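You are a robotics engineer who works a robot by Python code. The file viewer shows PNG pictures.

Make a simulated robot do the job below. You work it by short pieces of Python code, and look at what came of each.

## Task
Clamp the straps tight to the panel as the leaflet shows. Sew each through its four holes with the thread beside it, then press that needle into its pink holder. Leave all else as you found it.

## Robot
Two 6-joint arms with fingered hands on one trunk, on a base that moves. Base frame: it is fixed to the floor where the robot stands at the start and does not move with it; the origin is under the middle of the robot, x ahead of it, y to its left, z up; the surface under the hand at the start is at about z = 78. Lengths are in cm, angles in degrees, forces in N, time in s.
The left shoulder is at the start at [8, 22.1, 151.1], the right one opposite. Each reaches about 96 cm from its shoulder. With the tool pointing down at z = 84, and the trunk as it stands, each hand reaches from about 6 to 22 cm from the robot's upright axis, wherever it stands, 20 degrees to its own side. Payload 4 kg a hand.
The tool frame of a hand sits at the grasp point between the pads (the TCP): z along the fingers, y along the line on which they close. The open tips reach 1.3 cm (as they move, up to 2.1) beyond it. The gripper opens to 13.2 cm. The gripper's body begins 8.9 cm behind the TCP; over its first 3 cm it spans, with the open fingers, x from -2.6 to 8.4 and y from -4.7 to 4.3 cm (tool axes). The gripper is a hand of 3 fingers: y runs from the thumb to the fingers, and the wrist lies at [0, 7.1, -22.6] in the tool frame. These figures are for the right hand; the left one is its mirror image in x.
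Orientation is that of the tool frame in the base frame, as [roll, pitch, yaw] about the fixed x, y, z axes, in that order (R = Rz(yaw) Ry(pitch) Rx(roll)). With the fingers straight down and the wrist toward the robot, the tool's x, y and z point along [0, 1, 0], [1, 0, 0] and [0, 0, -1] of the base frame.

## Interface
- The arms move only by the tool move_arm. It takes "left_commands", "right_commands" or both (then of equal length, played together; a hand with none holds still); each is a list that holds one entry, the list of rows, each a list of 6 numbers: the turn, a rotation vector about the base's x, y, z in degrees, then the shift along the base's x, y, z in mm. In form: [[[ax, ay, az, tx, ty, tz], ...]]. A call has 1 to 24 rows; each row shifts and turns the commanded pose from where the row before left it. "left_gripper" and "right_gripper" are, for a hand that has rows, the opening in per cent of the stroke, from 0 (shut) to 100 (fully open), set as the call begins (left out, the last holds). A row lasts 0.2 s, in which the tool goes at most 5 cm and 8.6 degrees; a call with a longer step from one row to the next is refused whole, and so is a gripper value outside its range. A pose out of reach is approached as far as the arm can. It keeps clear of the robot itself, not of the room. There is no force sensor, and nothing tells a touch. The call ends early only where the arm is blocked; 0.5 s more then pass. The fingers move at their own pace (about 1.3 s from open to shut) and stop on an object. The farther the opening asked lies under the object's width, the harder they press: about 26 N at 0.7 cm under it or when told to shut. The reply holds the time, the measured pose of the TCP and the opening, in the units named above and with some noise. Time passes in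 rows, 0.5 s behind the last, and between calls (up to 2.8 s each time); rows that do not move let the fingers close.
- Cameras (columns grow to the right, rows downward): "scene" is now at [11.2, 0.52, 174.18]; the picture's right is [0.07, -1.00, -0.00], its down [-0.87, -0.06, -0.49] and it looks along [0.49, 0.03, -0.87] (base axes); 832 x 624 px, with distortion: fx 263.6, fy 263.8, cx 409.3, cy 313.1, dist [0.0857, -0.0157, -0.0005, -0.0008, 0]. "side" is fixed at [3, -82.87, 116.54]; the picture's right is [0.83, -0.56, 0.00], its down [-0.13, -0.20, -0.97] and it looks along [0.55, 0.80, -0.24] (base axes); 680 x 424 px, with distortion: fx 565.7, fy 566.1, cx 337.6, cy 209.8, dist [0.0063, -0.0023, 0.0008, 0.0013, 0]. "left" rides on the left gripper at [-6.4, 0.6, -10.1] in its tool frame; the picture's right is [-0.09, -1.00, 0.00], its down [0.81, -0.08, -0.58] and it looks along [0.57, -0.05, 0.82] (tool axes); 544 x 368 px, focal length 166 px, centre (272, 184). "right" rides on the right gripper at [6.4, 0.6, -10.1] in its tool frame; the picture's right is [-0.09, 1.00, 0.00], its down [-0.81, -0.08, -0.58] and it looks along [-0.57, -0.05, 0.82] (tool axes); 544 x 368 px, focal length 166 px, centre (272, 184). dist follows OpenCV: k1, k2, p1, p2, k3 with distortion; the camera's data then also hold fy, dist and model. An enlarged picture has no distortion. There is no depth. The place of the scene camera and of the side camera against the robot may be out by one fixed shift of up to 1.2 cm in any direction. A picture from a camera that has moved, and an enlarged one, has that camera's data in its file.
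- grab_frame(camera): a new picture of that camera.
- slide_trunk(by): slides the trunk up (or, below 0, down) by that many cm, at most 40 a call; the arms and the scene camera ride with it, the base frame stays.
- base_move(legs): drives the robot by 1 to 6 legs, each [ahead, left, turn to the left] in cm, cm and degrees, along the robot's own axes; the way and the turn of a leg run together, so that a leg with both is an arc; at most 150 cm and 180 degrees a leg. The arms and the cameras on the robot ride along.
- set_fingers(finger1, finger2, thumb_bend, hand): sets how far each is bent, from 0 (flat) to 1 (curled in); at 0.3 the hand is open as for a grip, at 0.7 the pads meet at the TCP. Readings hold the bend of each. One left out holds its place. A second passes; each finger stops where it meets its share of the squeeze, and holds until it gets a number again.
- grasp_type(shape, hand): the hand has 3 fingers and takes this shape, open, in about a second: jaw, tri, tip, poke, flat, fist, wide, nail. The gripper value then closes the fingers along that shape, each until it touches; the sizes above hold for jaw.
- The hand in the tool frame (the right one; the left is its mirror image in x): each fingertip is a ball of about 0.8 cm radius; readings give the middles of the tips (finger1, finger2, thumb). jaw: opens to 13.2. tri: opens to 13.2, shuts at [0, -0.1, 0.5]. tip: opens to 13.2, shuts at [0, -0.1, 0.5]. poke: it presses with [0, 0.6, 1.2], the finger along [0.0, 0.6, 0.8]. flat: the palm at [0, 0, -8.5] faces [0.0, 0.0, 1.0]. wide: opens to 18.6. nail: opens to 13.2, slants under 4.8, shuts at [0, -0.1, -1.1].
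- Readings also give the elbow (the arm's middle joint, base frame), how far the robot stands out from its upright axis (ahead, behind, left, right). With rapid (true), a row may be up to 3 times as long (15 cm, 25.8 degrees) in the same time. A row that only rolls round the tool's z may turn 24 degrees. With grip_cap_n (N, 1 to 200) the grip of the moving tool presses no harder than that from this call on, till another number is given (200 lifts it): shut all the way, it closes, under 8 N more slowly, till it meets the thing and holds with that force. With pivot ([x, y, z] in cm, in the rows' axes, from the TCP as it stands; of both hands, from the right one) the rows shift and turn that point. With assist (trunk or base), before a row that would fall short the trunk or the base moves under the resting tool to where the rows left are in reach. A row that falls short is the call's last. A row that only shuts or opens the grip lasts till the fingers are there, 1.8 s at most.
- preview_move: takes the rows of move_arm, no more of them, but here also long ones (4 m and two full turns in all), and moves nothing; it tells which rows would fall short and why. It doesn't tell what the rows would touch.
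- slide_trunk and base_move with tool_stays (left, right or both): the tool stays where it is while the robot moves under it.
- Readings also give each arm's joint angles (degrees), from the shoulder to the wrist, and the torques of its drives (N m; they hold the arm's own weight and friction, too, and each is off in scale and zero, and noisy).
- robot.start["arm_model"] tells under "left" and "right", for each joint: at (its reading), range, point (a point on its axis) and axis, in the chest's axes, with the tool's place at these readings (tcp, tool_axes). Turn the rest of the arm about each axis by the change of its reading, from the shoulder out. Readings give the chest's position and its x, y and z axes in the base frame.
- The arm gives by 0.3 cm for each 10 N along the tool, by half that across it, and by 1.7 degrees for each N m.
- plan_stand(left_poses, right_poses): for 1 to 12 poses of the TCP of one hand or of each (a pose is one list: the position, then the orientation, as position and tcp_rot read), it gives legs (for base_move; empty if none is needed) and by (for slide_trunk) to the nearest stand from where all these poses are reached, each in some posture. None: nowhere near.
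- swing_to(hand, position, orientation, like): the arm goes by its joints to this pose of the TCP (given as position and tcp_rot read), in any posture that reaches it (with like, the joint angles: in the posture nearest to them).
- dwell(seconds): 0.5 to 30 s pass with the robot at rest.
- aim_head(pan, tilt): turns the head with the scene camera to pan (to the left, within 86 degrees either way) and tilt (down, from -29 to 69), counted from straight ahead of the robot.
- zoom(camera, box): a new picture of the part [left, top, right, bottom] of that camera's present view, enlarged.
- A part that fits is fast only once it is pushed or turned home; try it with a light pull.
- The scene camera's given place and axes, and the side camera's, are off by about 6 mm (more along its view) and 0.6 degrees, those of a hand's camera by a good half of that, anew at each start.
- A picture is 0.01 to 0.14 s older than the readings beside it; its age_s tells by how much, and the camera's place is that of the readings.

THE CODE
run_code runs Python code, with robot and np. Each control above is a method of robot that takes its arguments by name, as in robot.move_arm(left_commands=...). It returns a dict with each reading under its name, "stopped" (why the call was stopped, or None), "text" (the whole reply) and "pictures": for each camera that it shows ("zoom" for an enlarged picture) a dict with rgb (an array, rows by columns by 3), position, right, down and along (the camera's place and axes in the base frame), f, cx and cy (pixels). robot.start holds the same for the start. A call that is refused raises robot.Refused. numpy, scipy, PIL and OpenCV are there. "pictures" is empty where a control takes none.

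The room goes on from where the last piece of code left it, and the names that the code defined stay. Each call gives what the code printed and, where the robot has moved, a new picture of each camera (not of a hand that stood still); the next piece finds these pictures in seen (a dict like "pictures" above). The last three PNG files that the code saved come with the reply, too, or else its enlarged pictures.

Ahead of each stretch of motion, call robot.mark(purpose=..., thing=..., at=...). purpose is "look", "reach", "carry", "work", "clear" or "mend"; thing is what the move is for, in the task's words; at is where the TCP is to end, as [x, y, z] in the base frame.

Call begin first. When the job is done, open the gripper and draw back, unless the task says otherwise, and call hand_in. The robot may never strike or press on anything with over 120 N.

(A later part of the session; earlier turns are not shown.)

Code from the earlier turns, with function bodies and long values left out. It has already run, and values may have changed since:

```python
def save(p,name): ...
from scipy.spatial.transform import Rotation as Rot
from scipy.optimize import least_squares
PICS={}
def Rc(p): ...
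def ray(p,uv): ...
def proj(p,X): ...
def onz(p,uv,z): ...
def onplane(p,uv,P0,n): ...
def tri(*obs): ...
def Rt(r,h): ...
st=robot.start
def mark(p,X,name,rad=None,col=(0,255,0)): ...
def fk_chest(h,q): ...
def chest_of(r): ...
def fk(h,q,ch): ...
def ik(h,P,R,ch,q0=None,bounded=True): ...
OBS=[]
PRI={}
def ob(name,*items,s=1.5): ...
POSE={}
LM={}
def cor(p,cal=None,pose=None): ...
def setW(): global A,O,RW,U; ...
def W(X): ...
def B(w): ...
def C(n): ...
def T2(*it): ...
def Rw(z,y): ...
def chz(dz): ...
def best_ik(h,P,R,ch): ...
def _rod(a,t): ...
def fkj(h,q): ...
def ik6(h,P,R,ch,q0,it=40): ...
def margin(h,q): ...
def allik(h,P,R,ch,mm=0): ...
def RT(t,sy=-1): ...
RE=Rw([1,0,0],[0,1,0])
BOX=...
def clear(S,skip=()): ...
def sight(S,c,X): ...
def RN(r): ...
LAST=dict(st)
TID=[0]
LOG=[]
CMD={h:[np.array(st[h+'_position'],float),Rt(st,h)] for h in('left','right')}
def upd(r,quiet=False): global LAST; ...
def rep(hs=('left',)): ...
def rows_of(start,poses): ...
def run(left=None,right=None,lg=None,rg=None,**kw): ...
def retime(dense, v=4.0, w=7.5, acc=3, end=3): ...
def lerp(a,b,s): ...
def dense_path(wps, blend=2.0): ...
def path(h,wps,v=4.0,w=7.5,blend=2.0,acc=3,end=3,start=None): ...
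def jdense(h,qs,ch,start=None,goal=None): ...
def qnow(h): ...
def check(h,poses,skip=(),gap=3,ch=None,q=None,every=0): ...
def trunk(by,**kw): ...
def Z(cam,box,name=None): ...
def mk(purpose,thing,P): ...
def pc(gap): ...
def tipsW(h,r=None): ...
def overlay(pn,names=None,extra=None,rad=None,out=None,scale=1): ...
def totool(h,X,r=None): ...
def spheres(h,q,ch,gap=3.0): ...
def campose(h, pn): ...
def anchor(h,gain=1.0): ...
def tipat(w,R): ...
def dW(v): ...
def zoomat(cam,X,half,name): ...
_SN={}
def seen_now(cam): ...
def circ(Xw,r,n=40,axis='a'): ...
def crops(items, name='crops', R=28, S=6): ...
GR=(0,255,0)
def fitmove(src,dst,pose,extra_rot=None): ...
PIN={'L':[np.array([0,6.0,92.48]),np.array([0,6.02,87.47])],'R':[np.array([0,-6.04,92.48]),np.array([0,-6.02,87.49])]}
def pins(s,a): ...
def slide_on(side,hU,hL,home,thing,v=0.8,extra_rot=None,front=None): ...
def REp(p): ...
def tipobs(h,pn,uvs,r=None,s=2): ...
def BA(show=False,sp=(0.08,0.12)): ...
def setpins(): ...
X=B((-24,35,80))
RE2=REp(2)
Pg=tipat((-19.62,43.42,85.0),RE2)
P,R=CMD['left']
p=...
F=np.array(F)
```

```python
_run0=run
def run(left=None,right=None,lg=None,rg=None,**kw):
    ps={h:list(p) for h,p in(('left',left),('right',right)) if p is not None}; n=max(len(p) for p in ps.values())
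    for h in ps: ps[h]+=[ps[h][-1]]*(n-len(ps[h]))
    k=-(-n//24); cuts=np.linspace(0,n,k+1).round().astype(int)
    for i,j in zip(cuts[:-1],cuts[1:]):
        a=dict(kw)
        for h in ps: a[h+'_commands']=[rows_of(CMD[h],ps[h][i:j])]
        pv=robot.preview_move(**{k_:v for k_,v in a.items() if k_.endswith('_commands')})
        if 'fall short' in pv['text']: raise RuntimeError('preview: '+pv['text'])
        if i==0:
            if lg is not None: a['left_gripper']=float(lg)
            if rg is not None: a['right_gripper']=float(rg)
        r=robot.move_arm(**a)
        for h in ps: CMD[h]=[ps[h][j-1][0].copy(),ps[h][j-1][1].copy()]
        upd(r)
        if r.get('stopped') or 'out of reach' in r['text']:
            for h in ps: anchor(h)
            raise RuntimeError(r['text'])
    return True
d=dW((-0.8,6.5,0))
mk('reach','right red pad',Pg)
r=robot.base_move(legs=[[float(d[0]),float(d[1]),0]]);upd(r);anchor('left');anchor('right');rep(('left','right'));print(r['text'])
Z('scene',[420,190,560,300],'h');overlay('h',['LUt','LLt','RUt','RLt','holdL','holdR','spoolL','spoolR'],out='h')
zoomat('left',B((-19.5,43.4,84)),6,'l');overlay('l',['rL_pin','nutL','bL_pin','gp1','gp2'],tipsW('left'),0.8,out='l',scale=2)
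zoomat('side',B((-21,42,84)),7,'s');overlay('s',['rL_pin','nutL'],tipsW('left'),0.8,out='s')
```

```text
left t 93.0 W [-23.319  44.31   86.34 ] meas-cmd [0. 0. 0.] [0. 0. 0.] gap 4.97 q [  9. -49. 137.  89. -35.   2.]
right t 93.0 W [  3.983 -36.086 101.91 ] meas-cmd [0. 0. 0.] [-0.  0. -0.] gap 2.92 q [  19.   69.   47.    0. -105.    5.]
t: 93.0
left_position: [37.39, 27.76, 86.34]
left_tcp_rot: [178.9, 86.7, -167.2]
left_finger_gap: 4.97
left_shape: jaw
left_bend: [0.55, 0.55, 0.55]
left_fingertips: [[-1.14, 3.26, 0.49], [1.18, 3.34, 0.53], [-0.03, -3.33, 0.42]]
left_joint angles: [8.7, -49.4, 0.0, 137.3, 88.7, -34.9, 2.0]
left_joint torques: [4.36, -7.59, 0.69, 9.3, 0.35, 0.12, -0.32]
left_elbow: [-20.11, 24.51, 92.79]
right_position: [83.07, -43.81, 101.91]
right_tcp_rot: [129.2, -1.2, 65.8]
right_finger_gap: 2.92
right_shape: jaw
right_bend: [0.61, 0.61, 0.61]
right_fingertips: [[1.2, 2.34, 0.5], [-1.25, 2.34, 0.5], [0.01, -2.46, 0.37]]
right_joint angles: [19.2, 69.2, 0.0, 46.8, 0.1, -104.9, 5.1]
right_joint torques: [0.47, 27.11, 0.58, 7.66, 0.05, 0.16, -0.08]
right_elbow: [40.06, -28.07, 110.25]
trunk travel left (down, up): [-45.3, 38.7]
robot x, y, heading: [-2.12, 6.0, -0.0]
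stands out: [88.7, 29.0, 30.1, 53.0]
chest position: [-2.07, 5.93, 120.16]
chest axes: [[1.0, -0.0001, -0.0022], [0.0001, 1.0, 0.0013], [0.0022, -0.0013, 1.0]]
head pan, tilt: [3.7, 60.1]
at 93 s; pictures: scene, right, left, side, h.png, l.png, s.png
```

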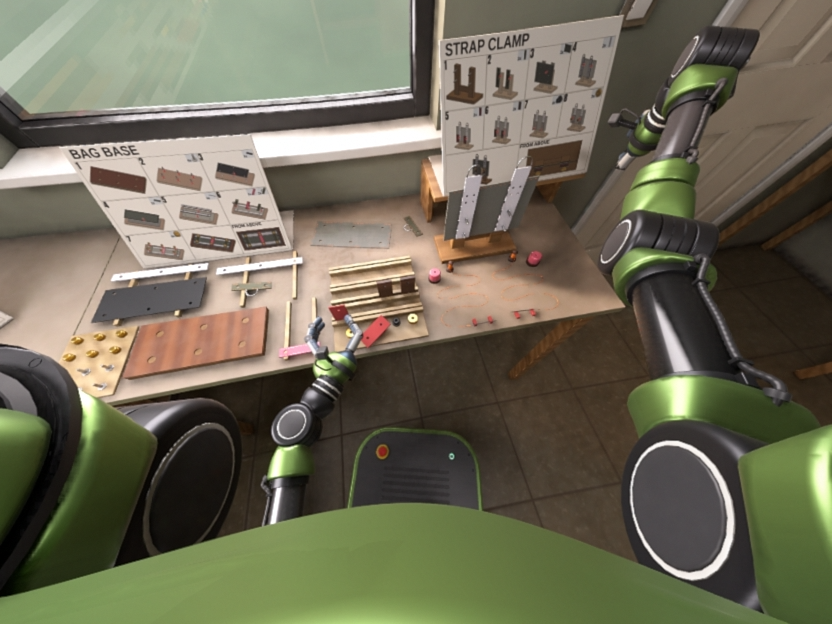

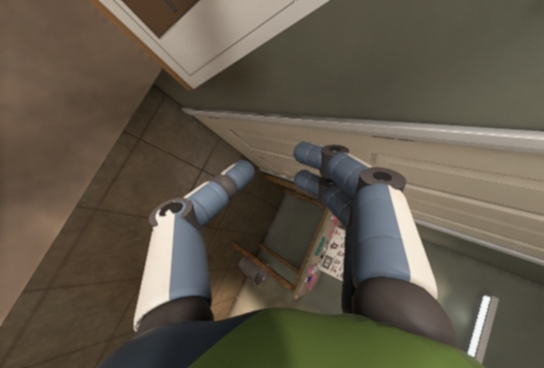

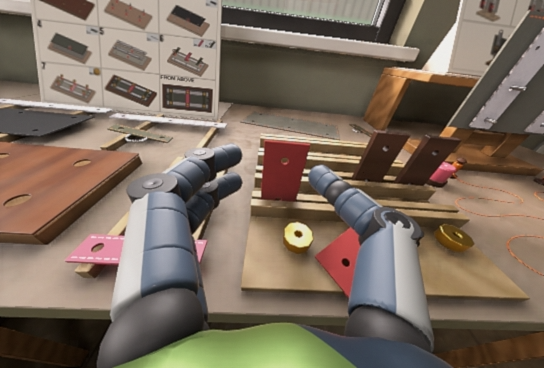

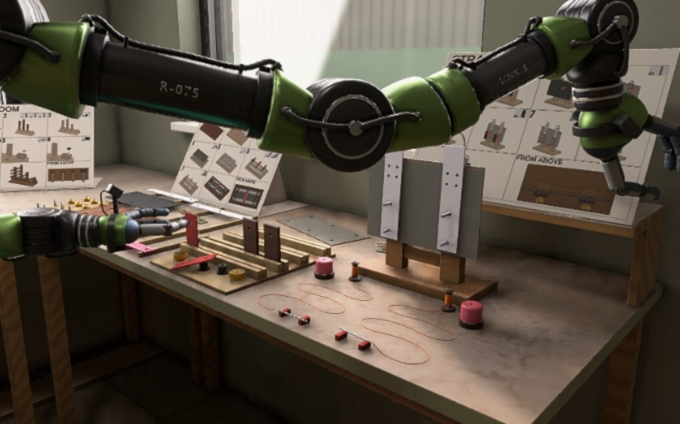

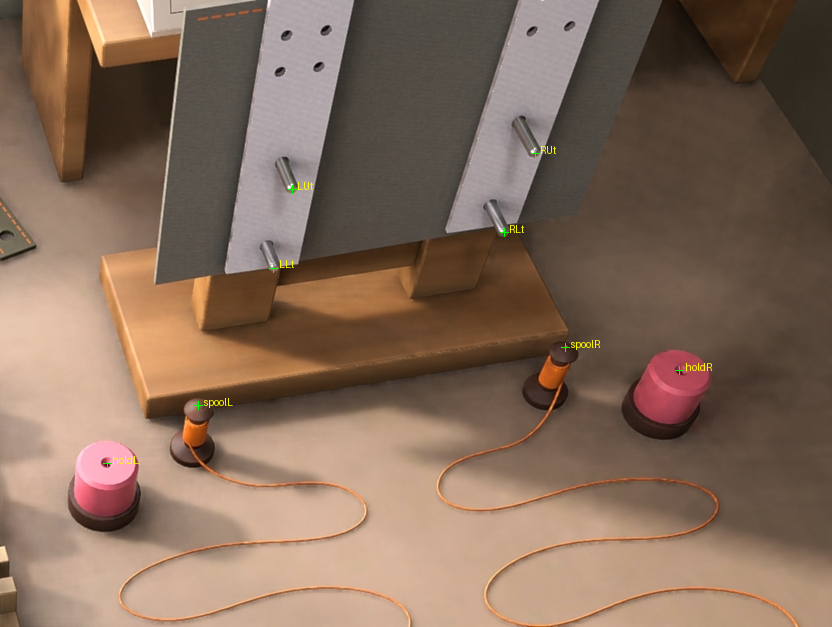

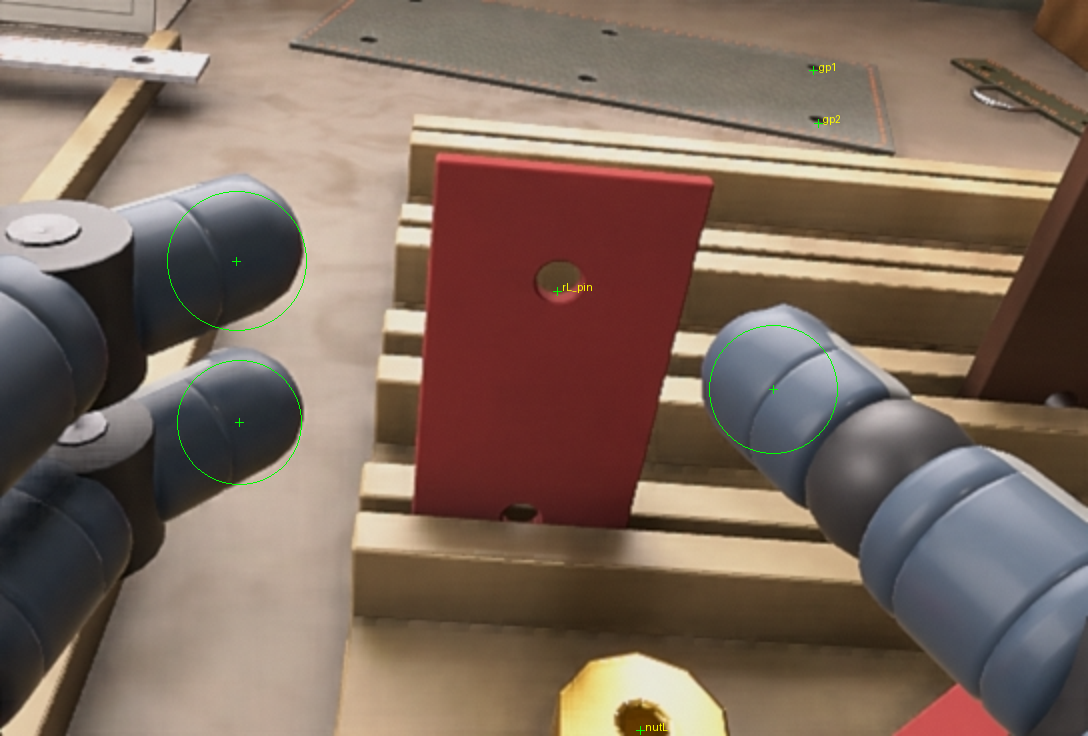

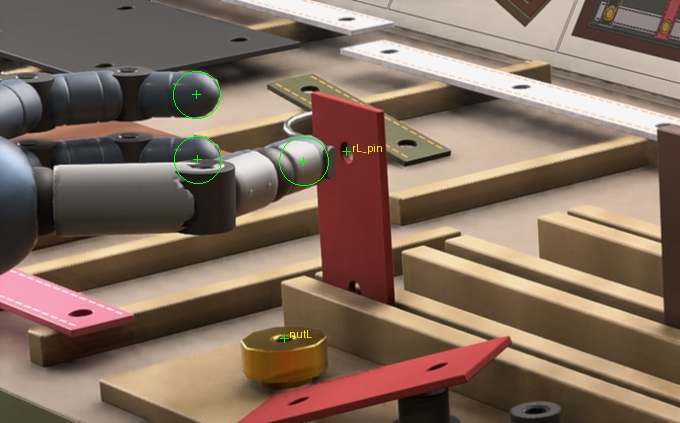

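```python
EXT={'left':[],'right':[]}
def rd(k): return st if k==0 else LOG[k-1]
allp={}
for p in list(PICS.values())+list(_SN.values())+[o[1] for o in OBS]:
    if p['cam'] in EXT and p.get('key'): allp[p['key']]=p
for (h,k),p in sorted(allp.items()):
    r=rd(k);Rh=Rt(r,h);t=(np.array(p['position'])-r[h+'_position'])@Rh;Rr=Rh.T@Rc(p)
    EXT[h].append((t,Rr));print(h,k,t,Rot.from_matrix(Rr).as_rotvec(degrees=True))
```

```text
left 0 [-6.617  0.691 -9.976] [-26.485  29.268 -92.099]
left 2 [ -6.505   0.666 -10.129] [-26.538  29.114 -92.115]
left 4 [-6.393  0.65  -9.963] [-26.545  29.045 -92.119]
left 5 [-6.316  0.526 -9.937] [-26.497  29.087 -92.06 ]
left 6 [-6.36   0.523 -9.917] [-26.571  29.149 -91.97 ]
left 8 [-6.44   0.531 -9.907] [-26.586  29.118 -92.013]
left 11 [-6.51   0.507 -9.993] [-26.729  29.051 -92.137]
left 12 [-6.588  0.545 -9.89 ] [-26.532  29.089 -91.964]
left 14 [-6.669  0.541 -9.926] [-26.528  29.127 -92.099]
left 19 [-6.51   0.584 -9.97 ] [-26.672  28.987 -92.021]
left 21 [ -6.489   0.551 -10.047] [-26.545  29.145 -91.957]
left 22 [ -6.349   0.673 -10.069] [-26.389  28.934 -92.001]
left 24 [ -6.401   0.715 -10.04 ] [-26.467  29.173 -91.906]
left 27 [ -6.483   0.441 -10.039] [-26.609  29.085 -91.992]
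left 31 [ -6.199   0.588 -10.014] [-26.555  29.069 -92.079]
left 32 [ -6.429   0.587 -10.024] [-26.531  28.962 -91.982]
left 33 [ -6.429   0.587 -10.024] [-26.554  28.983 -91.982]
left 34 [-6.399  0.621 -9.939] [-26.589  29.249 -92.081]
left 35 [ -6.517   0.63  -10.156] [-26.402  29.236 -92.074]
left 36 [-6.485  0.654 -9.996] [-26.51   29.215 -91.926]
right 0 [  6.296   0.713 -10.02 ] [-26.588 -29.296  92.207]
at 93 s; pictures: none, as the robot has not moved
```

```python
tL=np.mean([e[0] for e in EXT['left']],0);RL=Rot.from_matrix([e[1] for e in EXT['left']]).mean().as_matrix()
M=np.diag([-1,1,1.]);EX={'left':(tL,RL),'right':(M@tL,M@RL@M)};print(tL,Rot.from_matrix(EX['right'][1]).as_rotvec(degrees=True))
def fuse(p):
    if p['cam'] not in EX or 'hand' in p: return p
    h=p['cam'];r=rd(p['key'][1] if p.get('key') else p['tid']);t,Re=EX[h]
    R1=Rt(r,h);R2=Rot.from_matrix(Rc(p)@Re.T).as_matrix();R=Rot.from_matrix([R1,R2]).mean().as_matrix()
    P=0.5*(np.array(r[h+'_position'])+np.array(p['position'])-R@t)
    p['hand']=(P,R);p['position']=P+R@t;p['right'],p['down'],p['along']=(R@Re).T
    return p
OBS[:]=[o for o in OBS if not o[0].startswith('tt_')]
for p in list(PICS.values())+list(_SN.values())+[o[1] for o in OBS]: fuse(p)
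def Z(cam,box,name=None):
    r=robot.zoom(camera=cam,box=[float(b) for b in box])
    p=dict(r['pictures']['zoom']); p['cam']=cam; p['box']=box; p['key']=(cam,TID[0]); fuse(p)
    if name: save(p,name+'.png'); PICS[name]=p
    return p
def seen_now(cam):
    if (cam,TID[0]) not in _SN:
        p=dict(robot.grab_frame(camera=cam)['pictures'][cam]);p['cam']=cam;p['key']=(cam,TID[0]);_SN[(cam,TID[0])]=fuse(p)
    return _SN[(cam,TID[0])]
def hand(h):
    P,R=seen_now(h)['hand'];po=POSE.get((h,TID[0]),np.zeros(6));t=R@EX[h][0];Rr=Rot.from_rotvec(np.radians(po[3:])).as_matrix()
    return P+t+po[:3]-Rr@t,Rr@R
def tipsT(h,r=None):
    T=np.array((r or LAST)[h+'_fingertips']);T[:,0]=np.array([1.2,-1.2,0])*(1 if h=='right' else -1);return T
def tipsW(h,r=None):
    P,R=hand(h);return P+tipsT(h)@R.T
def tipobs(h,pn,uvs,s=2):
    p=dict(PICS[pn]) if isinstance(pn,str) else dict(pn);T=tipsT(h,rd(p['key'][1]));p['key']=None;T[:2,1]=T[:2,1].mean();T[:,2]=[.5,.5,.42]
    Xs=p['hand'][0]+T@p['hand'][1].T
    for i,uv in enumerate(uvs):
        if uv is None: continue
        n='tt_%s_%d_%d'%(h,len(OBS),i);PRI[n]=(Xs[i],0.04);OBS.append((n,p,np.array(uv,float),s))
for k in [k for k in PRI if k.startswith('tt_')]: PRI.pop(k);LM.pop(k,None)
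p31=[o[1] for o in OBS if o[1].get('key')==('left',31)][0]
tipobs('left',p31,[(160,168),(161,247),(398.5,230)],s=3)
tipobs('left','l',[(118,121),(121,205),(385,188)],s=3)
for n,uv in dict(rL_pin=(279,141),nutL=(321,358.5),gp1=(407.5,33.5),gp2=(408,59)).items(): ob(n,('l',uv),s=1)
for n,uv in dict(LUt=(291,186),LLt=(273,266),RUt=(534,152),RLt=(503,230),holdL=(106,462),holdR=(680,370),spoolL=(198,405),spoolR=(567,347)).items(): ob(n,('h',uv),s=2)
def anchor(h,gain=1.0): CMD[h]=list(lerp(tuple(CMD[h]),hand(h),gain))
BA(sp=(0.07,0.1));setpins()
for k,v in POSE.items(): print(k,RW.T@v[:3],RW.T@v[3:])
overlay('l',['rL_pin','nutL','bL_pin','gp1','gp2'],tipsW('left'),0.8,out='l',scale=2);print(W(LM['rL_pin']),W(tipsW('left')),PIN)
for nm,a,b in[('tl',(218,78),(312,94)),('tr',(356,91),(378,113))]: print(nm,T2(('l',a),('s',b)))
```

```text
[-6.454  0.591 -9.998] [-26.542 -29.104  92.029]
rms 0.38
scene [-0.471 -0.065 -0.393 -0.133 -0.511  0.707]
side [-0.166  0.064  0.647 -0.22  -0.181 -0.239]
left [-0.331  0.087 -0.15  -0.018  0.14  -0.164]
right [-0.055  0.236 -0.227 -0.376 -0.008 -0.222]
  worst t0_Lth ('left', 0) [-3.077 -3.734]
  worst pan_UR ('left', 0) [7.632 1.531]
  worst pan_pinU ('left', 0) [ 7.251 -1.626]
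('left', 0) [-0.047 -0.003 -0.016] [ 0.023 -0.012  0.072]
('right', 0) [-0.005 -0.003  0.023] [-0.029  0.025  0.018]
('scene', 0) [0.018 0.01  0.011] [ 0.001 -0.019  0.007]
('scene', 2) [-0.005  0.002  0.009] [ 0.003  0.002 -0.002]
('left', 2) [ 0.005  0.007 -0.046] [ 0.054 -0.012 -0.004]
('left', 5) [-0.008  0.008 -0.033] [ 0.025 -0.004 -0.004]
('left', 31) [0.062 0.027 0.01 ] [-0.014 -0.061  0.015]
('left', 36) [-0.033  0.02   0.021] [ 0.017  0.022 -0.021]
('scene', 36) [-0.013 -0.009 -0.017] [ 0.001  0.016 -0.007]
[-19.688  43.427  85.609] [[-22.797  47.614  87.545]
 [-22.897  47.699  85.147]
 [-22.934  41.027  86.339]] {'L': [array([ 0.   ,  5.969, 92.532]), array([ 0.   ,  5.997, 87.507])], 'R': [array([ 0.   , -6.056, 92.544]), array([ 0.   , -6.041, 87.574])]}
tl (array([-19.611,  45.426,  87.355]), array([0.048, 0.048]))
tr (array([-19.635,  41.442,  87.371]), array([0.034, 0.034]))
at 93 s; pictures: l.png
```

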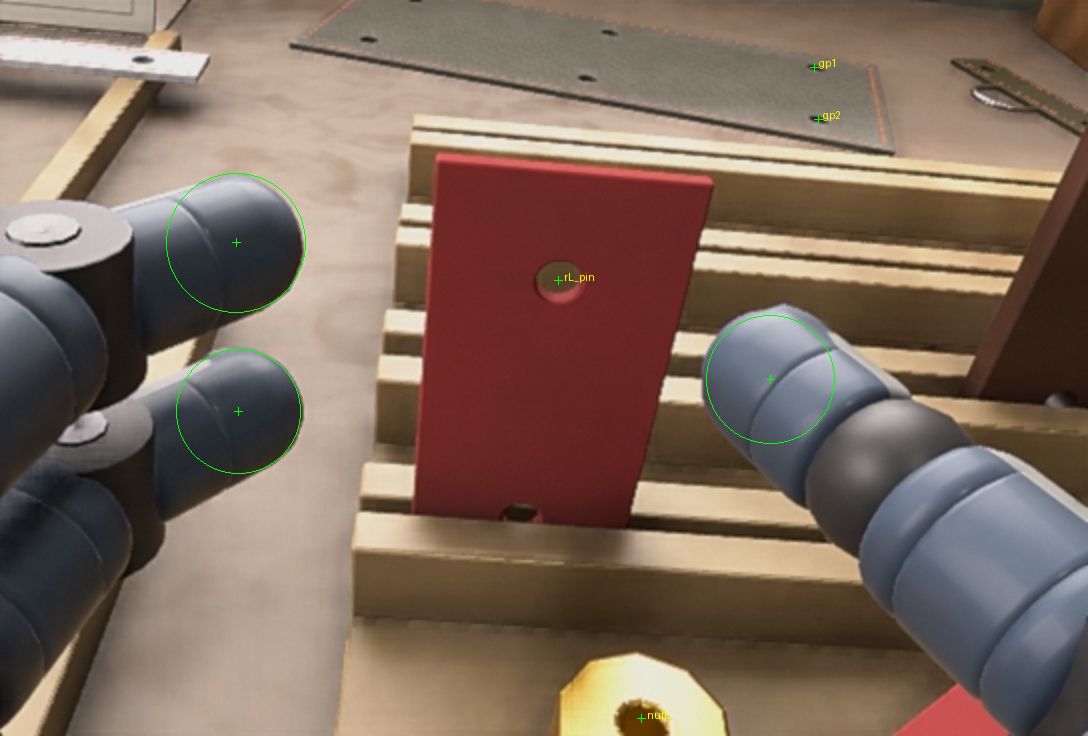

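```python
anchor('left')
Pg=tipat((-19.63,43.45,84.9),RE2)
mk('reach','right red pad',Pg)
run(left=path('left',[(Pg-1.8*RE2[:,2],RE2),(Pg,RE2)],v=1.4,acc=2,end=2,blend=1));rep()
print(W(tipsW('left')))
Z('left',[215,120,345,230],'l0')
```

```text
left t 94.1 W [-19.978  43.407  84.88 ] meas-cmd [ 0.122 -0.043 -0.036] [-0.1  0.1  0. ] gap 4.97 q [  6. -43. 132.  88. -32.   2.]
[[-19.524  46.715  86.079]
 [-19.574  46.793  83.679]
 [-19.639  40.124  84.89 ]]
at 94 s; pictures: scene, left, side, l0.png
```

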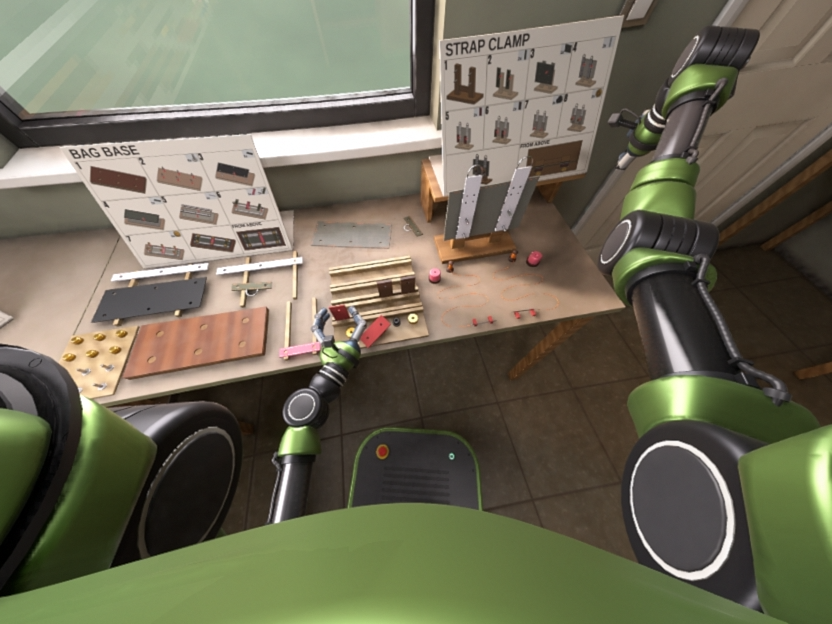

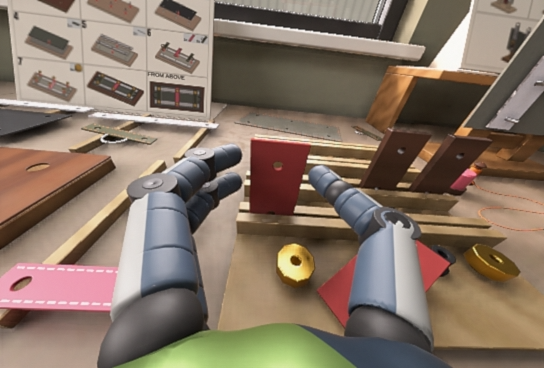

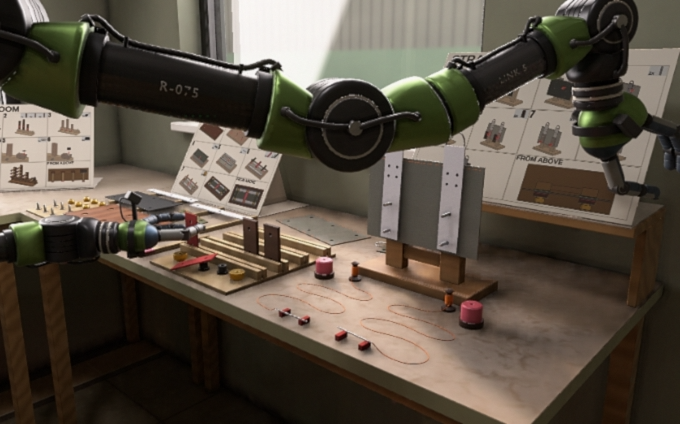

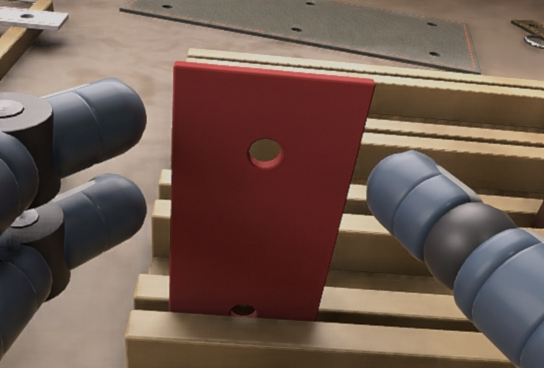

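```python
def pnp(model,obs,x0,prior=None):
    # model points in plate frame (a,u,z about origin); obs: list of (pic,index,uv); returns W origin, rotvec(deg)
    model=np.array(model,float);Cs={pn:C(pn) for pn,_,_ in obs}
    def f(x):
        X=x[:3]+model@Rot.from_rotvec(np.radians(x[3:])).as_matrix().T
        return np.r_[np.concatenate([proj(Cs[pn],B(X[i]))-uv for pn,i,uv in obs]),(x-x0)*(prior if prior is not None else 1e-3)]
    x0=np.array(x0,float);s=least_squares(f,x0);print('pnp',s.x,'res',np.abs(s.fun[:2*len(obs)]).max().round(2))
    return s.x[:3]+model@Rot.from_rotvec(np.radians(s.x[3:])).as_matrix().T
PAD=[(0,0,0),(0,0,-5),(0,2,1.75),(0,-2,1.75),(0,2,-6.75),(0,-2,-6.75)]
print(W(onplane(C('l0'),(265.5,153),B((-19.69,0,0)),A)),W(LM['rL_pin']))
run(left=[tuple(CMD['left'])],lg=0,grip_cap_n=3);rep();print(LAST['left_fingertips'])
Z('left',[215,120,345,230],'l')
```

```text
[-19.69   43.382  85.604] [-19.688  43.427  85.609]
left t 95.3 W [-20.021  43.397  84.89 ] meas-cmd [ 0.079 -0.053 -0.026] [-0.1  0.1  0. ] gap 3.72 q [  6. -43. 132.  88. -32.   3.]
[[-1.18, 2.67, 0.51], [1.21, 2.63, 0.48], [0.02, -2.71, 0.42]]
at 95 s; pictures: scene, left, side, l.png
```

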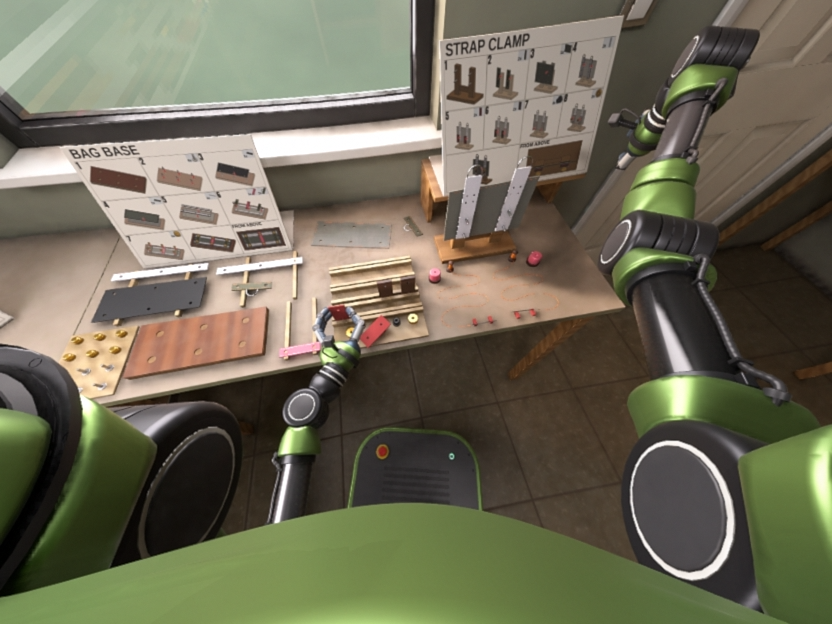

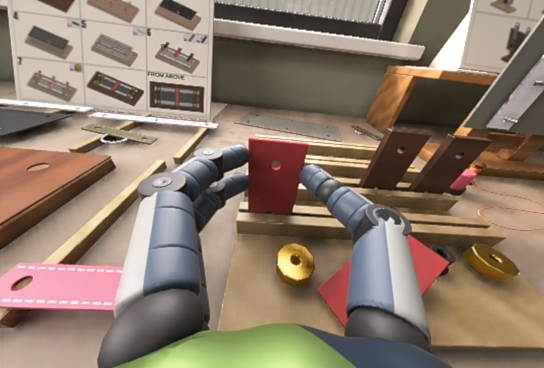

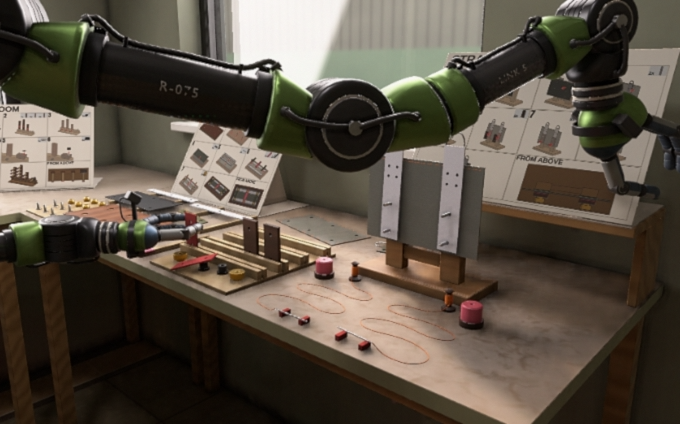

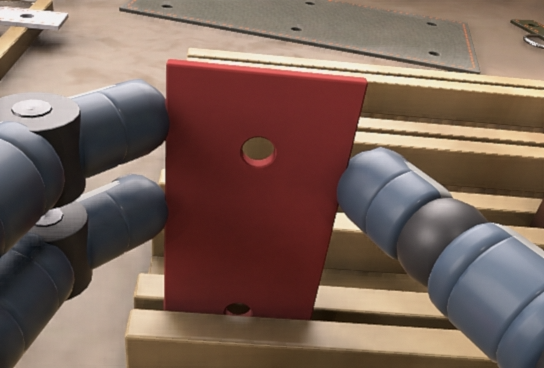

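```python
G,R=CMD['left'];G=G.copy()
d=np.array([-4.6,-6.05,92.58])-np.array([-19.69,43.5,85.62]);Pe=G+dW(d)
mk('carry','right red pad',Pe)
run(left=path('left',[(G+dW((0,0,3.2)),R)],v=1.5,acc=2,end=1));rep();print(LAST['left_fingertips'])
Z('left',[215,120,345,230],'l')
```

```text
left t 96.5 W [-20.142  43.406  87.98 ] meas-cmd [-0.043 -0.044 -0.136] [-0.1 -0.   0. ] gap 3.72 q [  5. -44. 138.  81. -32.  11.]
[[-1.18, 2.67, 0.51], [1.21, 2.63, 0.48], [0.02, -2.71, 0.42]]
at 97 s; pictures: scene, left, side, l.png
```

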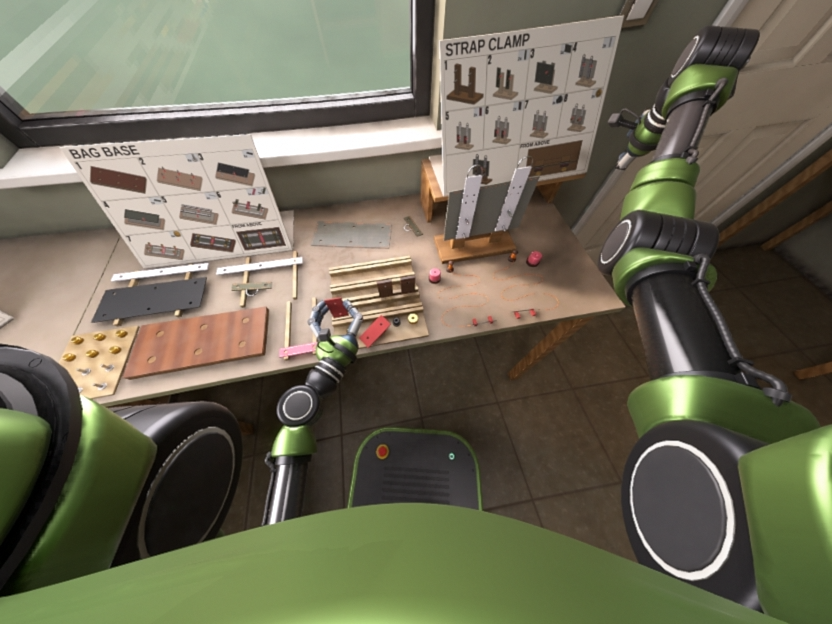

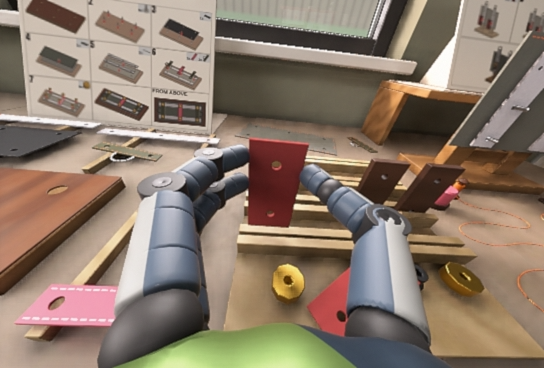

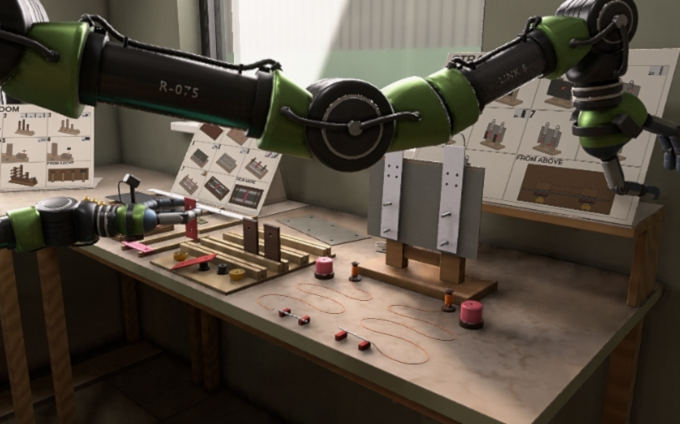

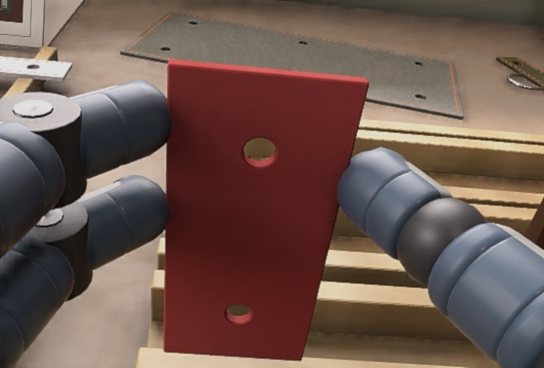

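```python
BOX.pop('r_rL')
p=path('left',[(G+dW((0.5,-3,6.3)),R),(G+dW((1,-14,7)),R),(G+dW((2.5,-25,7)),R),(Pe+dW((-5,1,0)),R),(Pe,R)],v=3.6,blend=[2.5,4,7,3.5],acc=3,end=4)
check('left',p,gap=3.7)
run(left=p);rep();print(LAST['left_fingertips'])
X=B((-4.5,-6,90))
zoomat('side',X,6,'s');Z('left',[215,120,345,230],'l')
```

```text
left 18 rows; ikerr 0.0 joint margin (np.float64(6.7), 2, array([-18., -37., 140.,  28., -17.,  64.])) max step 35 end q [-49.  33.  67. -65. -25. 155.] 
   clear [(2.0, 'pan', 'tip', 17), (2.4, 'sR', 'tip', 17), (3.1, 'gR', 'tip', 17), (3.4, 'r_bR', 'tip', 7)]
left t 101.4 W [-4.947 -6.062 91.9  ] meas-cmd [0.063 0.038 0.024] [ 0.2 -0.   0. ] gap 3.72 q [-49.  32.  69. -63. -26. 153.]
[[-1.18, 2.67, 0.51], [1.21, 2.63, 0.48], [0.02, -2.71, 0.42]]
at 101 s; pictures: scene, left, side, s.png, l.png
```

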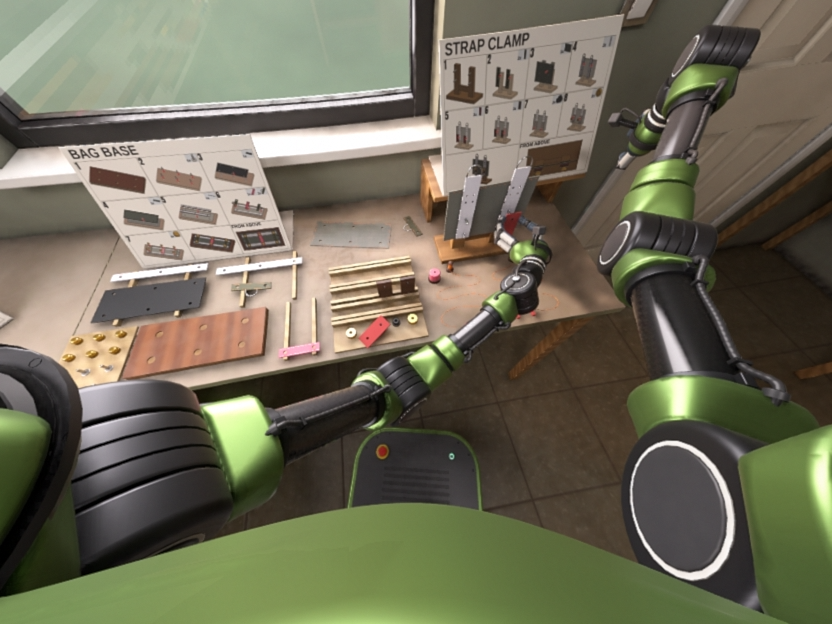

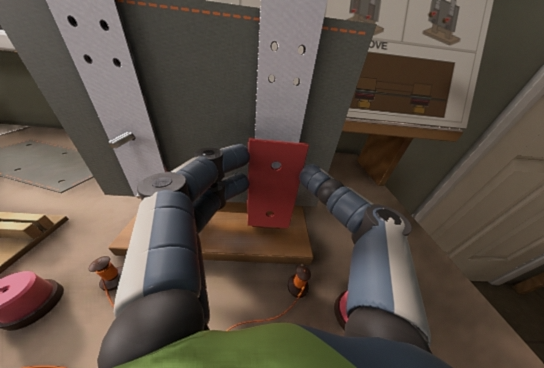

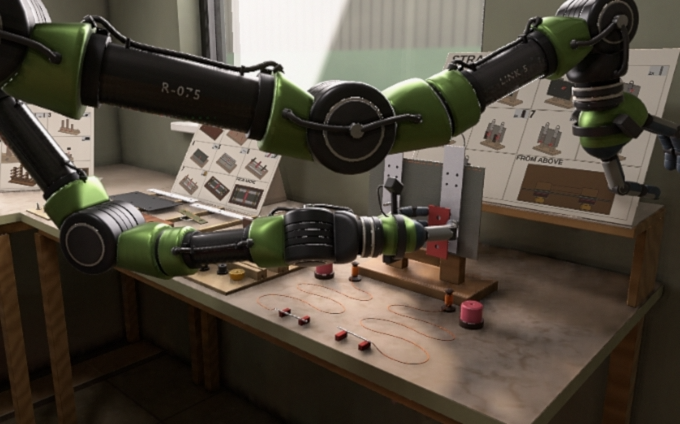

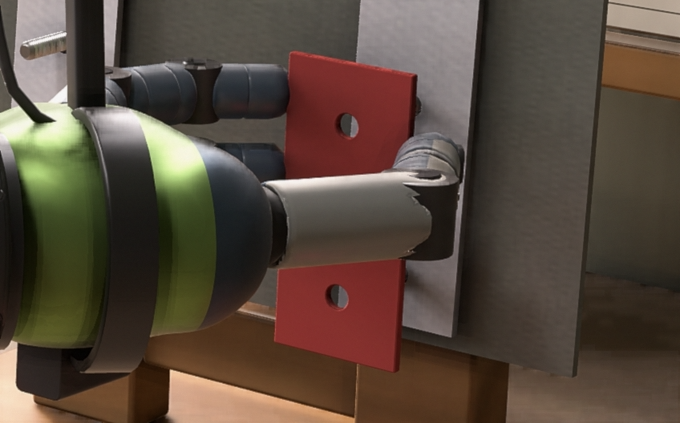

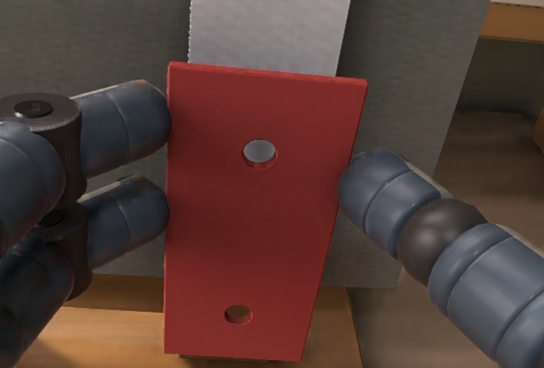

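```python
zoomat('scene',X,5,'h')
hU,e1=T2(('s',(347,126)),('l',(259.3,153.5)));hL,e2=T2(('s',(337,297)),('l',(238,314.3)));print(hU,e1,hL,e2,PIN['R'])
crops([(pn,None,[(circ(h,.37),GR)]) for h in(hU,hL) for pn in('s','l','h')],R=24)
```

```text
[-4.378 -5.98  92.421] [0.054 0.054] [-4.511 -5.971 87.443] [0.071 0.071] [array([ 0.   , -6.056, 92.544]), array([ 0.   , -6.041, 87.574])]
at 101 s; pictures: h.png, crops.png
```

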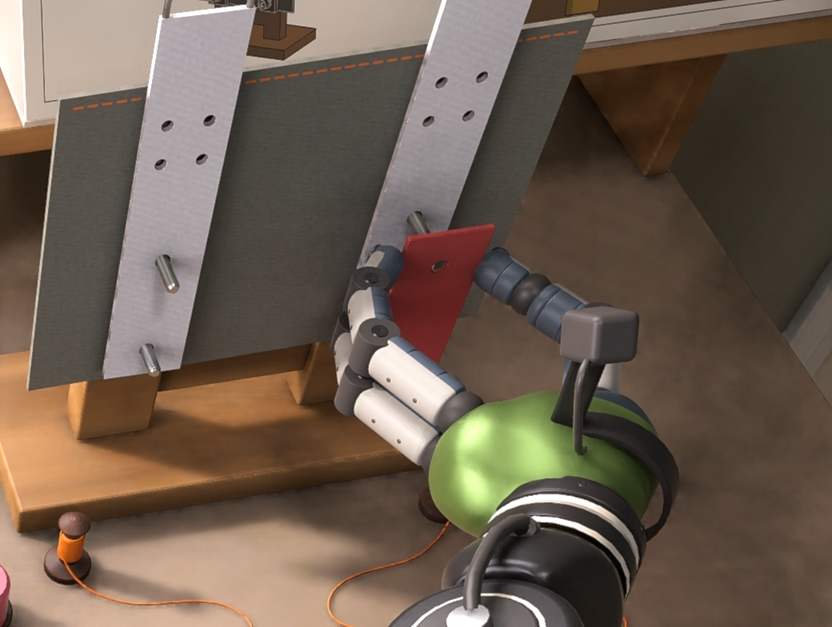

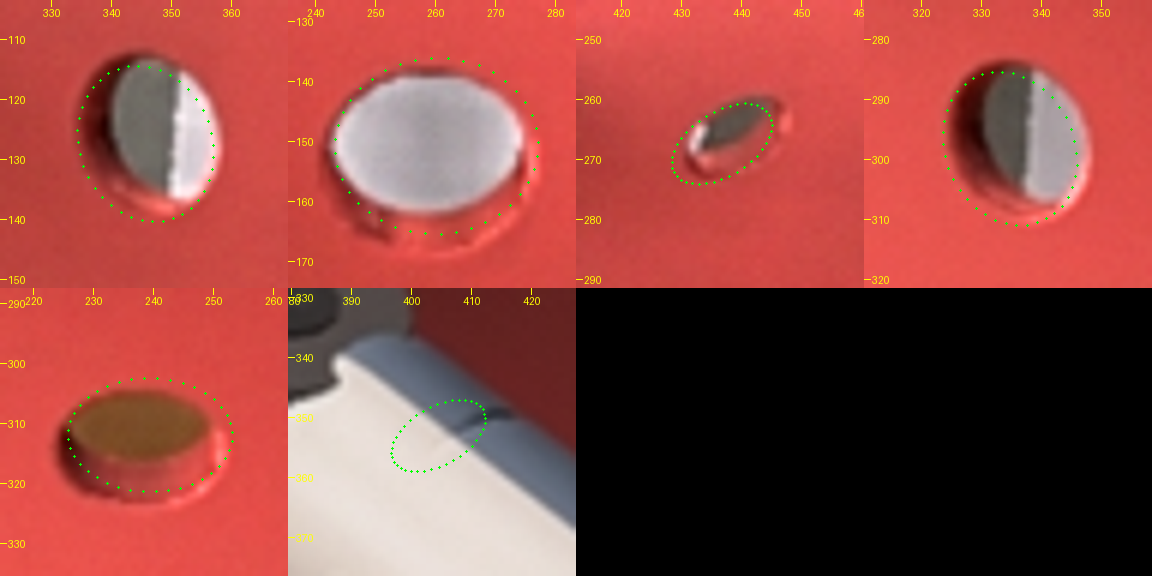

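```python
hU2,e=T2(('s',(347,126)),('h',(438.8,266)));print(hU2,e);hL2=hL+hU2-hU
slide_on('R',hU2,hL2,-1.75,'right red pad',front=-4.0,v=0.6)
print(LAST['left_fingertips'],LAST['left_joint torques'])
zoomat('side',B((-2,-6,90)),6,'s');Z('left',[215,120,345,230],'l')
```

```text
[-4.388 -6.032 92.491] [0.016 0.016]
rot(a,u,z) [ 0.06 -1.54 -0.  ] shift [ 0.455 -0.021  0.057]
left t 103.3 W [-2.305 -6.124 91.91 ] meas-cmd [ 0.049 -0.    -0.007] [-0.2  0.   0. ] gap 3.53 q [-47.  34.  64. -69. -22. 158.]
[[-1.19, 2.48, 0.46], [1.11, 2.64, 0.54], [0.02, -2.54, 0.35]] [4.94, 18.69, 0.78, 9.31, -0.62, 0.53, -0.29]
at 103 s; pictures: scene, left, side, s.png, l.png
```

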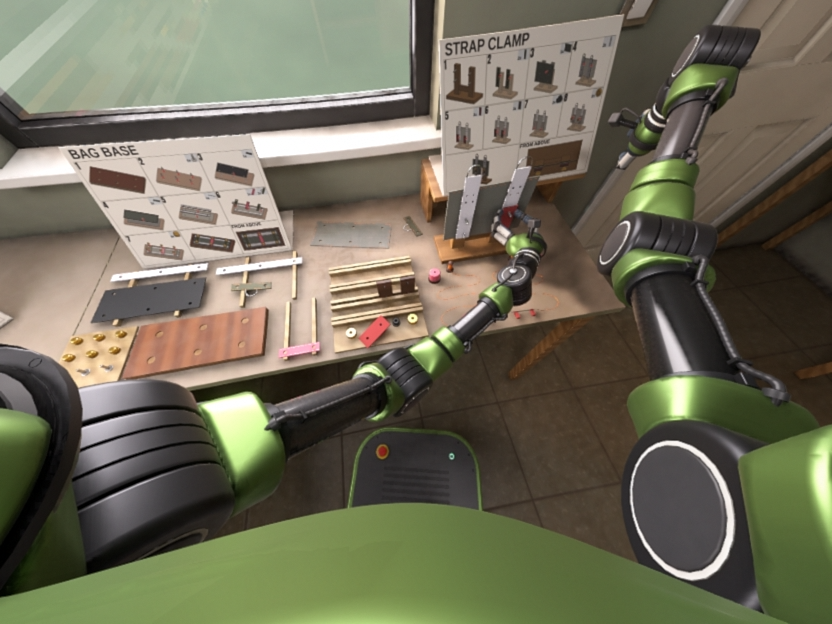

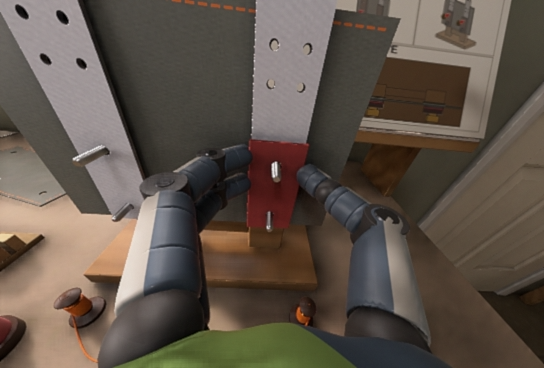

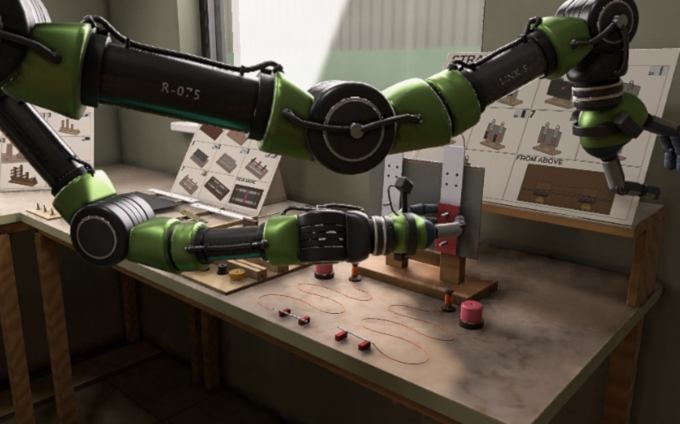

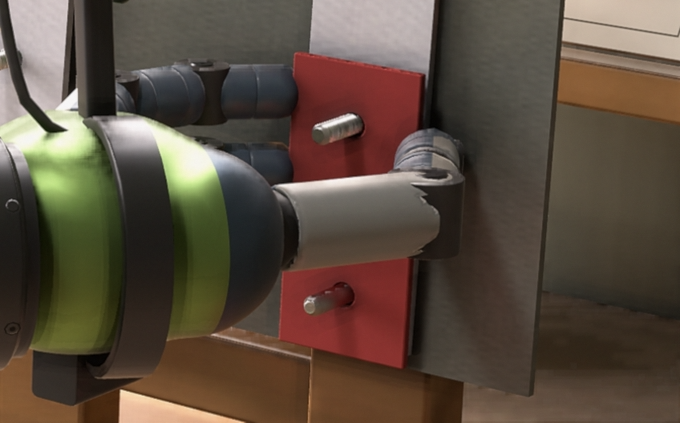

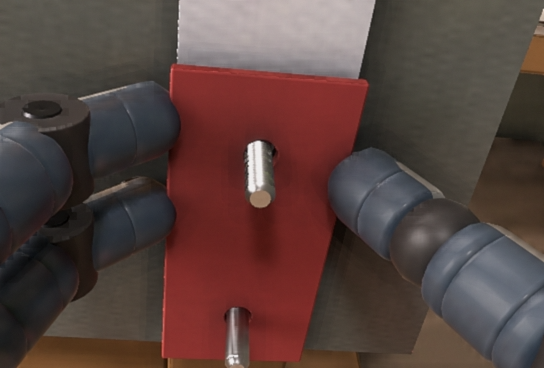

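```python
Xf=pnp(PAD,[('fall_h',0,(438,282)),('fall_h',1,(357,366)),('fall_h',2,(441,225)),('fall_h',3,(497,283)),('fall_h',5,(358,427)),('fall_h',4,(303,365)),('fall_s',0,(416,272)),('fall_s',1,(278,306.5)),('fall_s',5,(203,340))],
   np.r_[-23.26,33.43,81.1,Rot.from_matrix(np.array([[.2,-.22,-.954],[.833,.552,.05],[.514,-.805,.294]]).T).as_rotvec(degrees=True)])
print(Xf)
l=Xf[0]-Xf[1];l/=np.linalg.norm(l);w=Xf[2]-Xf[3];w/=np.linalg.norm(w);n=np.cross(l,w);cen=(Xf[0]+Xf[1])/2-0.15*n;print(l,w,n,cen)
Rf=Rw(-n,-w);Pf=tipat(cen+0.06*n,Rf)
ch=chest_of(LAST)
REd=Rw([1,0,0],[0,-1,0])
for nm,P_,R_ in[('pick',Pf,Rf),('above',Pf-5*Rf[:,2],Rf),('Ed',B((-5,6,90)),REd),('Ed0',B((-2,6,90)),REd),('Eu',B((-5,6,90)),RE)]:
    for q in allik('left',P_,R_,ch): print(nm,q.round(),clear(spheres('left',q,ch,4.8),('fallen','nuts'))[:3])
```

```text
pnp [-23.288  33.44   81.092  36.131  66.521 -49.062] res 1.53
[[-23.288  33.44   81.092]
 [-25.882  37.455  79.626]
 [-20.699  33.119  81.602]
 [-24.06   30.95   81.61 ]
 [-25.109  39.945  79.109]
 [-28.47   37.776  79.117]]
[ 0.519 -0.803  0.293] [ 0.84   0.542 -0.002] [-0.157  0.247  0.956] [-24.561  35.41   80.216]
pick [ -23.  -11.  142.  -32.  -99. -119.] [(-0.2, 'rack', 'tip'), (1.1, 'table', 'tip'), (7.4, 'r_bL', 'tip')]
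pick [-23. -11. 142. 148.  99.  61.] [(-0.2, 'rack', 'tip'), (1.1, 'table', 'tip'), (7.4, 'r_bL', 'tip')]
Ed [ -50.   36.   57.  -91. -103.   -3.] [(2.1, 'pan', 'tip'), (2.3, 'sL', 'tip'), (2.8, 'table', 'cam')]
Ed0 [ -47.   39.   51.  -90. -101.   -1.] [(-0.8, 'pan', 'tip'), (0.4, 'sL', 'tip'), (0.7, 'gL', 'tip')]
Eu [-42.  15.  90. -47. -22. 135.] [(2.1, 'pan', 'tip'), (2.3, 'sL', 'tip'), (3.3, 'gL', 'tip')]
Eu [-42.  15.  90. 133.  22. -45.] [(2.1, 'pan', 'tip'), (2.3, 'sL', 'tip'), (3.3, 'gL', 'tip')]
at 103 s; pictures: none, as the robot has not moved
```

```python
BOX['redR']=((-3.5,-0.8),(-8.05,-4.05),(85.8,94.3));BOX['pinsL']=((-3.5,-0.8),(5.6,6.4),(87.1,92.9))
P,R=CMD['left'];Pb=P+dW((-8,2,0))
ch2=(ch[0]+[0,0,8],ch[1]);Pb2=Pb+[0,0,8]
q1,_=ik6('left',Pb,R,ch,qnow('left'))
Pab=Pf-4*Rf[:,2];q3=allik('left',Pab,Rf,ch2)[0];print(q1,q3)
Pab2=Pf-9*Rf[:,2];q3b=allik('left',Pab2,Rf,ch2)[0]
qm=q1+(q3b-q1)*0.5+np.array([0,2,0,10,0,0])
d2=jdense('left',[q1,qm,q3b],ch2,start=(Pb2,R),goal=(Pab2,Rf))
p2=retime(d2+dense_path([(Pab2,Rf),(Pab,Rf)])[1:],v=3.8,w=8.4,acc=2,end=2)
check('left',p2,gap=4.8,ch=ch2,q=q1,every=3)
```

```text
[-52.774  25.294  78.313 -64.139 -29.802 151.368] [ -21.585  -16.576  138.868  -30.706  -90.85  -114.796]
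   0 [ -9.8  -3.  100.5] [-52.  25.  80. -63. -31. 146.] [(6.8, 'pan', 'tip'), (7.1, 'sR', 'tip')]
   3 [ -7.5   3.  103.5] [-48.  21.  87. -56. -39. 115.] [(4.2, 'pan', 'tip'), (5.0, 'sL', 'tip')]
   6 [ -6.3   7.1 105.4] [-45.  17.  95. -49. -47.  85.] [(2.5, 'sL', 'tip'), (3.3, 'pan', 'tip')]
   9 [ -5.7   9.8 106. ] [-41.  13. 102. -43. -54.  55.] [(1.9, 'sL', 'tip'), (2.7, 'pan', 'tip')]
   12 [ -6.1  11.8 104.9] [-38.   9. 110. -39. -62.  26.] [(2.7, 'pan', 'tip'), (4.0, 'sL', 'tip')]
   15 [ -7.4  14.1 102.4] [-34.   5. 117. -35. -69.  -2.] [(5.7, 'pan', 'tip'), (7.1, 'sL', 'tip')]
   18 [-9.8 17.3 98.9] [-31.   1. 123. -33. -76. -29.] [(8.0, 'r_bR', 'finger'), (9.3, 'pan', 'tip')]
   21 [-13.3  21.9  95. ] [-28.  -3. 130. -32. -82. -56.] [(5.8, 'r_bR', 'tip'), (6.2, 'r_bL', 'finger')]
   24 [-18.1  27.9  91.7] [-25.  -8. 137. -31. -89. -83.] [(2.8, 'r_bL', 'tip'), (4.2, 'r_bR', 'tip')]
   27 [-23.7  34.9  89.7] [ -21.  -12.  144.  -30.  -96. -110.] [(6.4, 'fallen', 'tip'), (6.9, 'r_bL', 'tip')]
   30 [-25.3  36.5  84.5] [ -22.  -17.  139.  -31.  -91. -115.] [(1.4, 'fallen', 'tip'), (2.9, 'nuts', 'tip')]
left 31 rows; ikerr 0.0 joint margin (np.float64(1.2), 28, array([ -20.,  -14.,  146.,  -30.,  -98., -119.])) max step 10 end q [ -22.  -17.  139.  -31.  -91. -115.] 
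   clear [(1.4, 'fallen', 'tip', 30), (1.9, 'sL', 'tip', 8), (2.4, 'pan', 'tip', 11), (2.8, 'r_bL', 'tip', 24)]
at 103 s; pictures: none, as the robot has not moved
```

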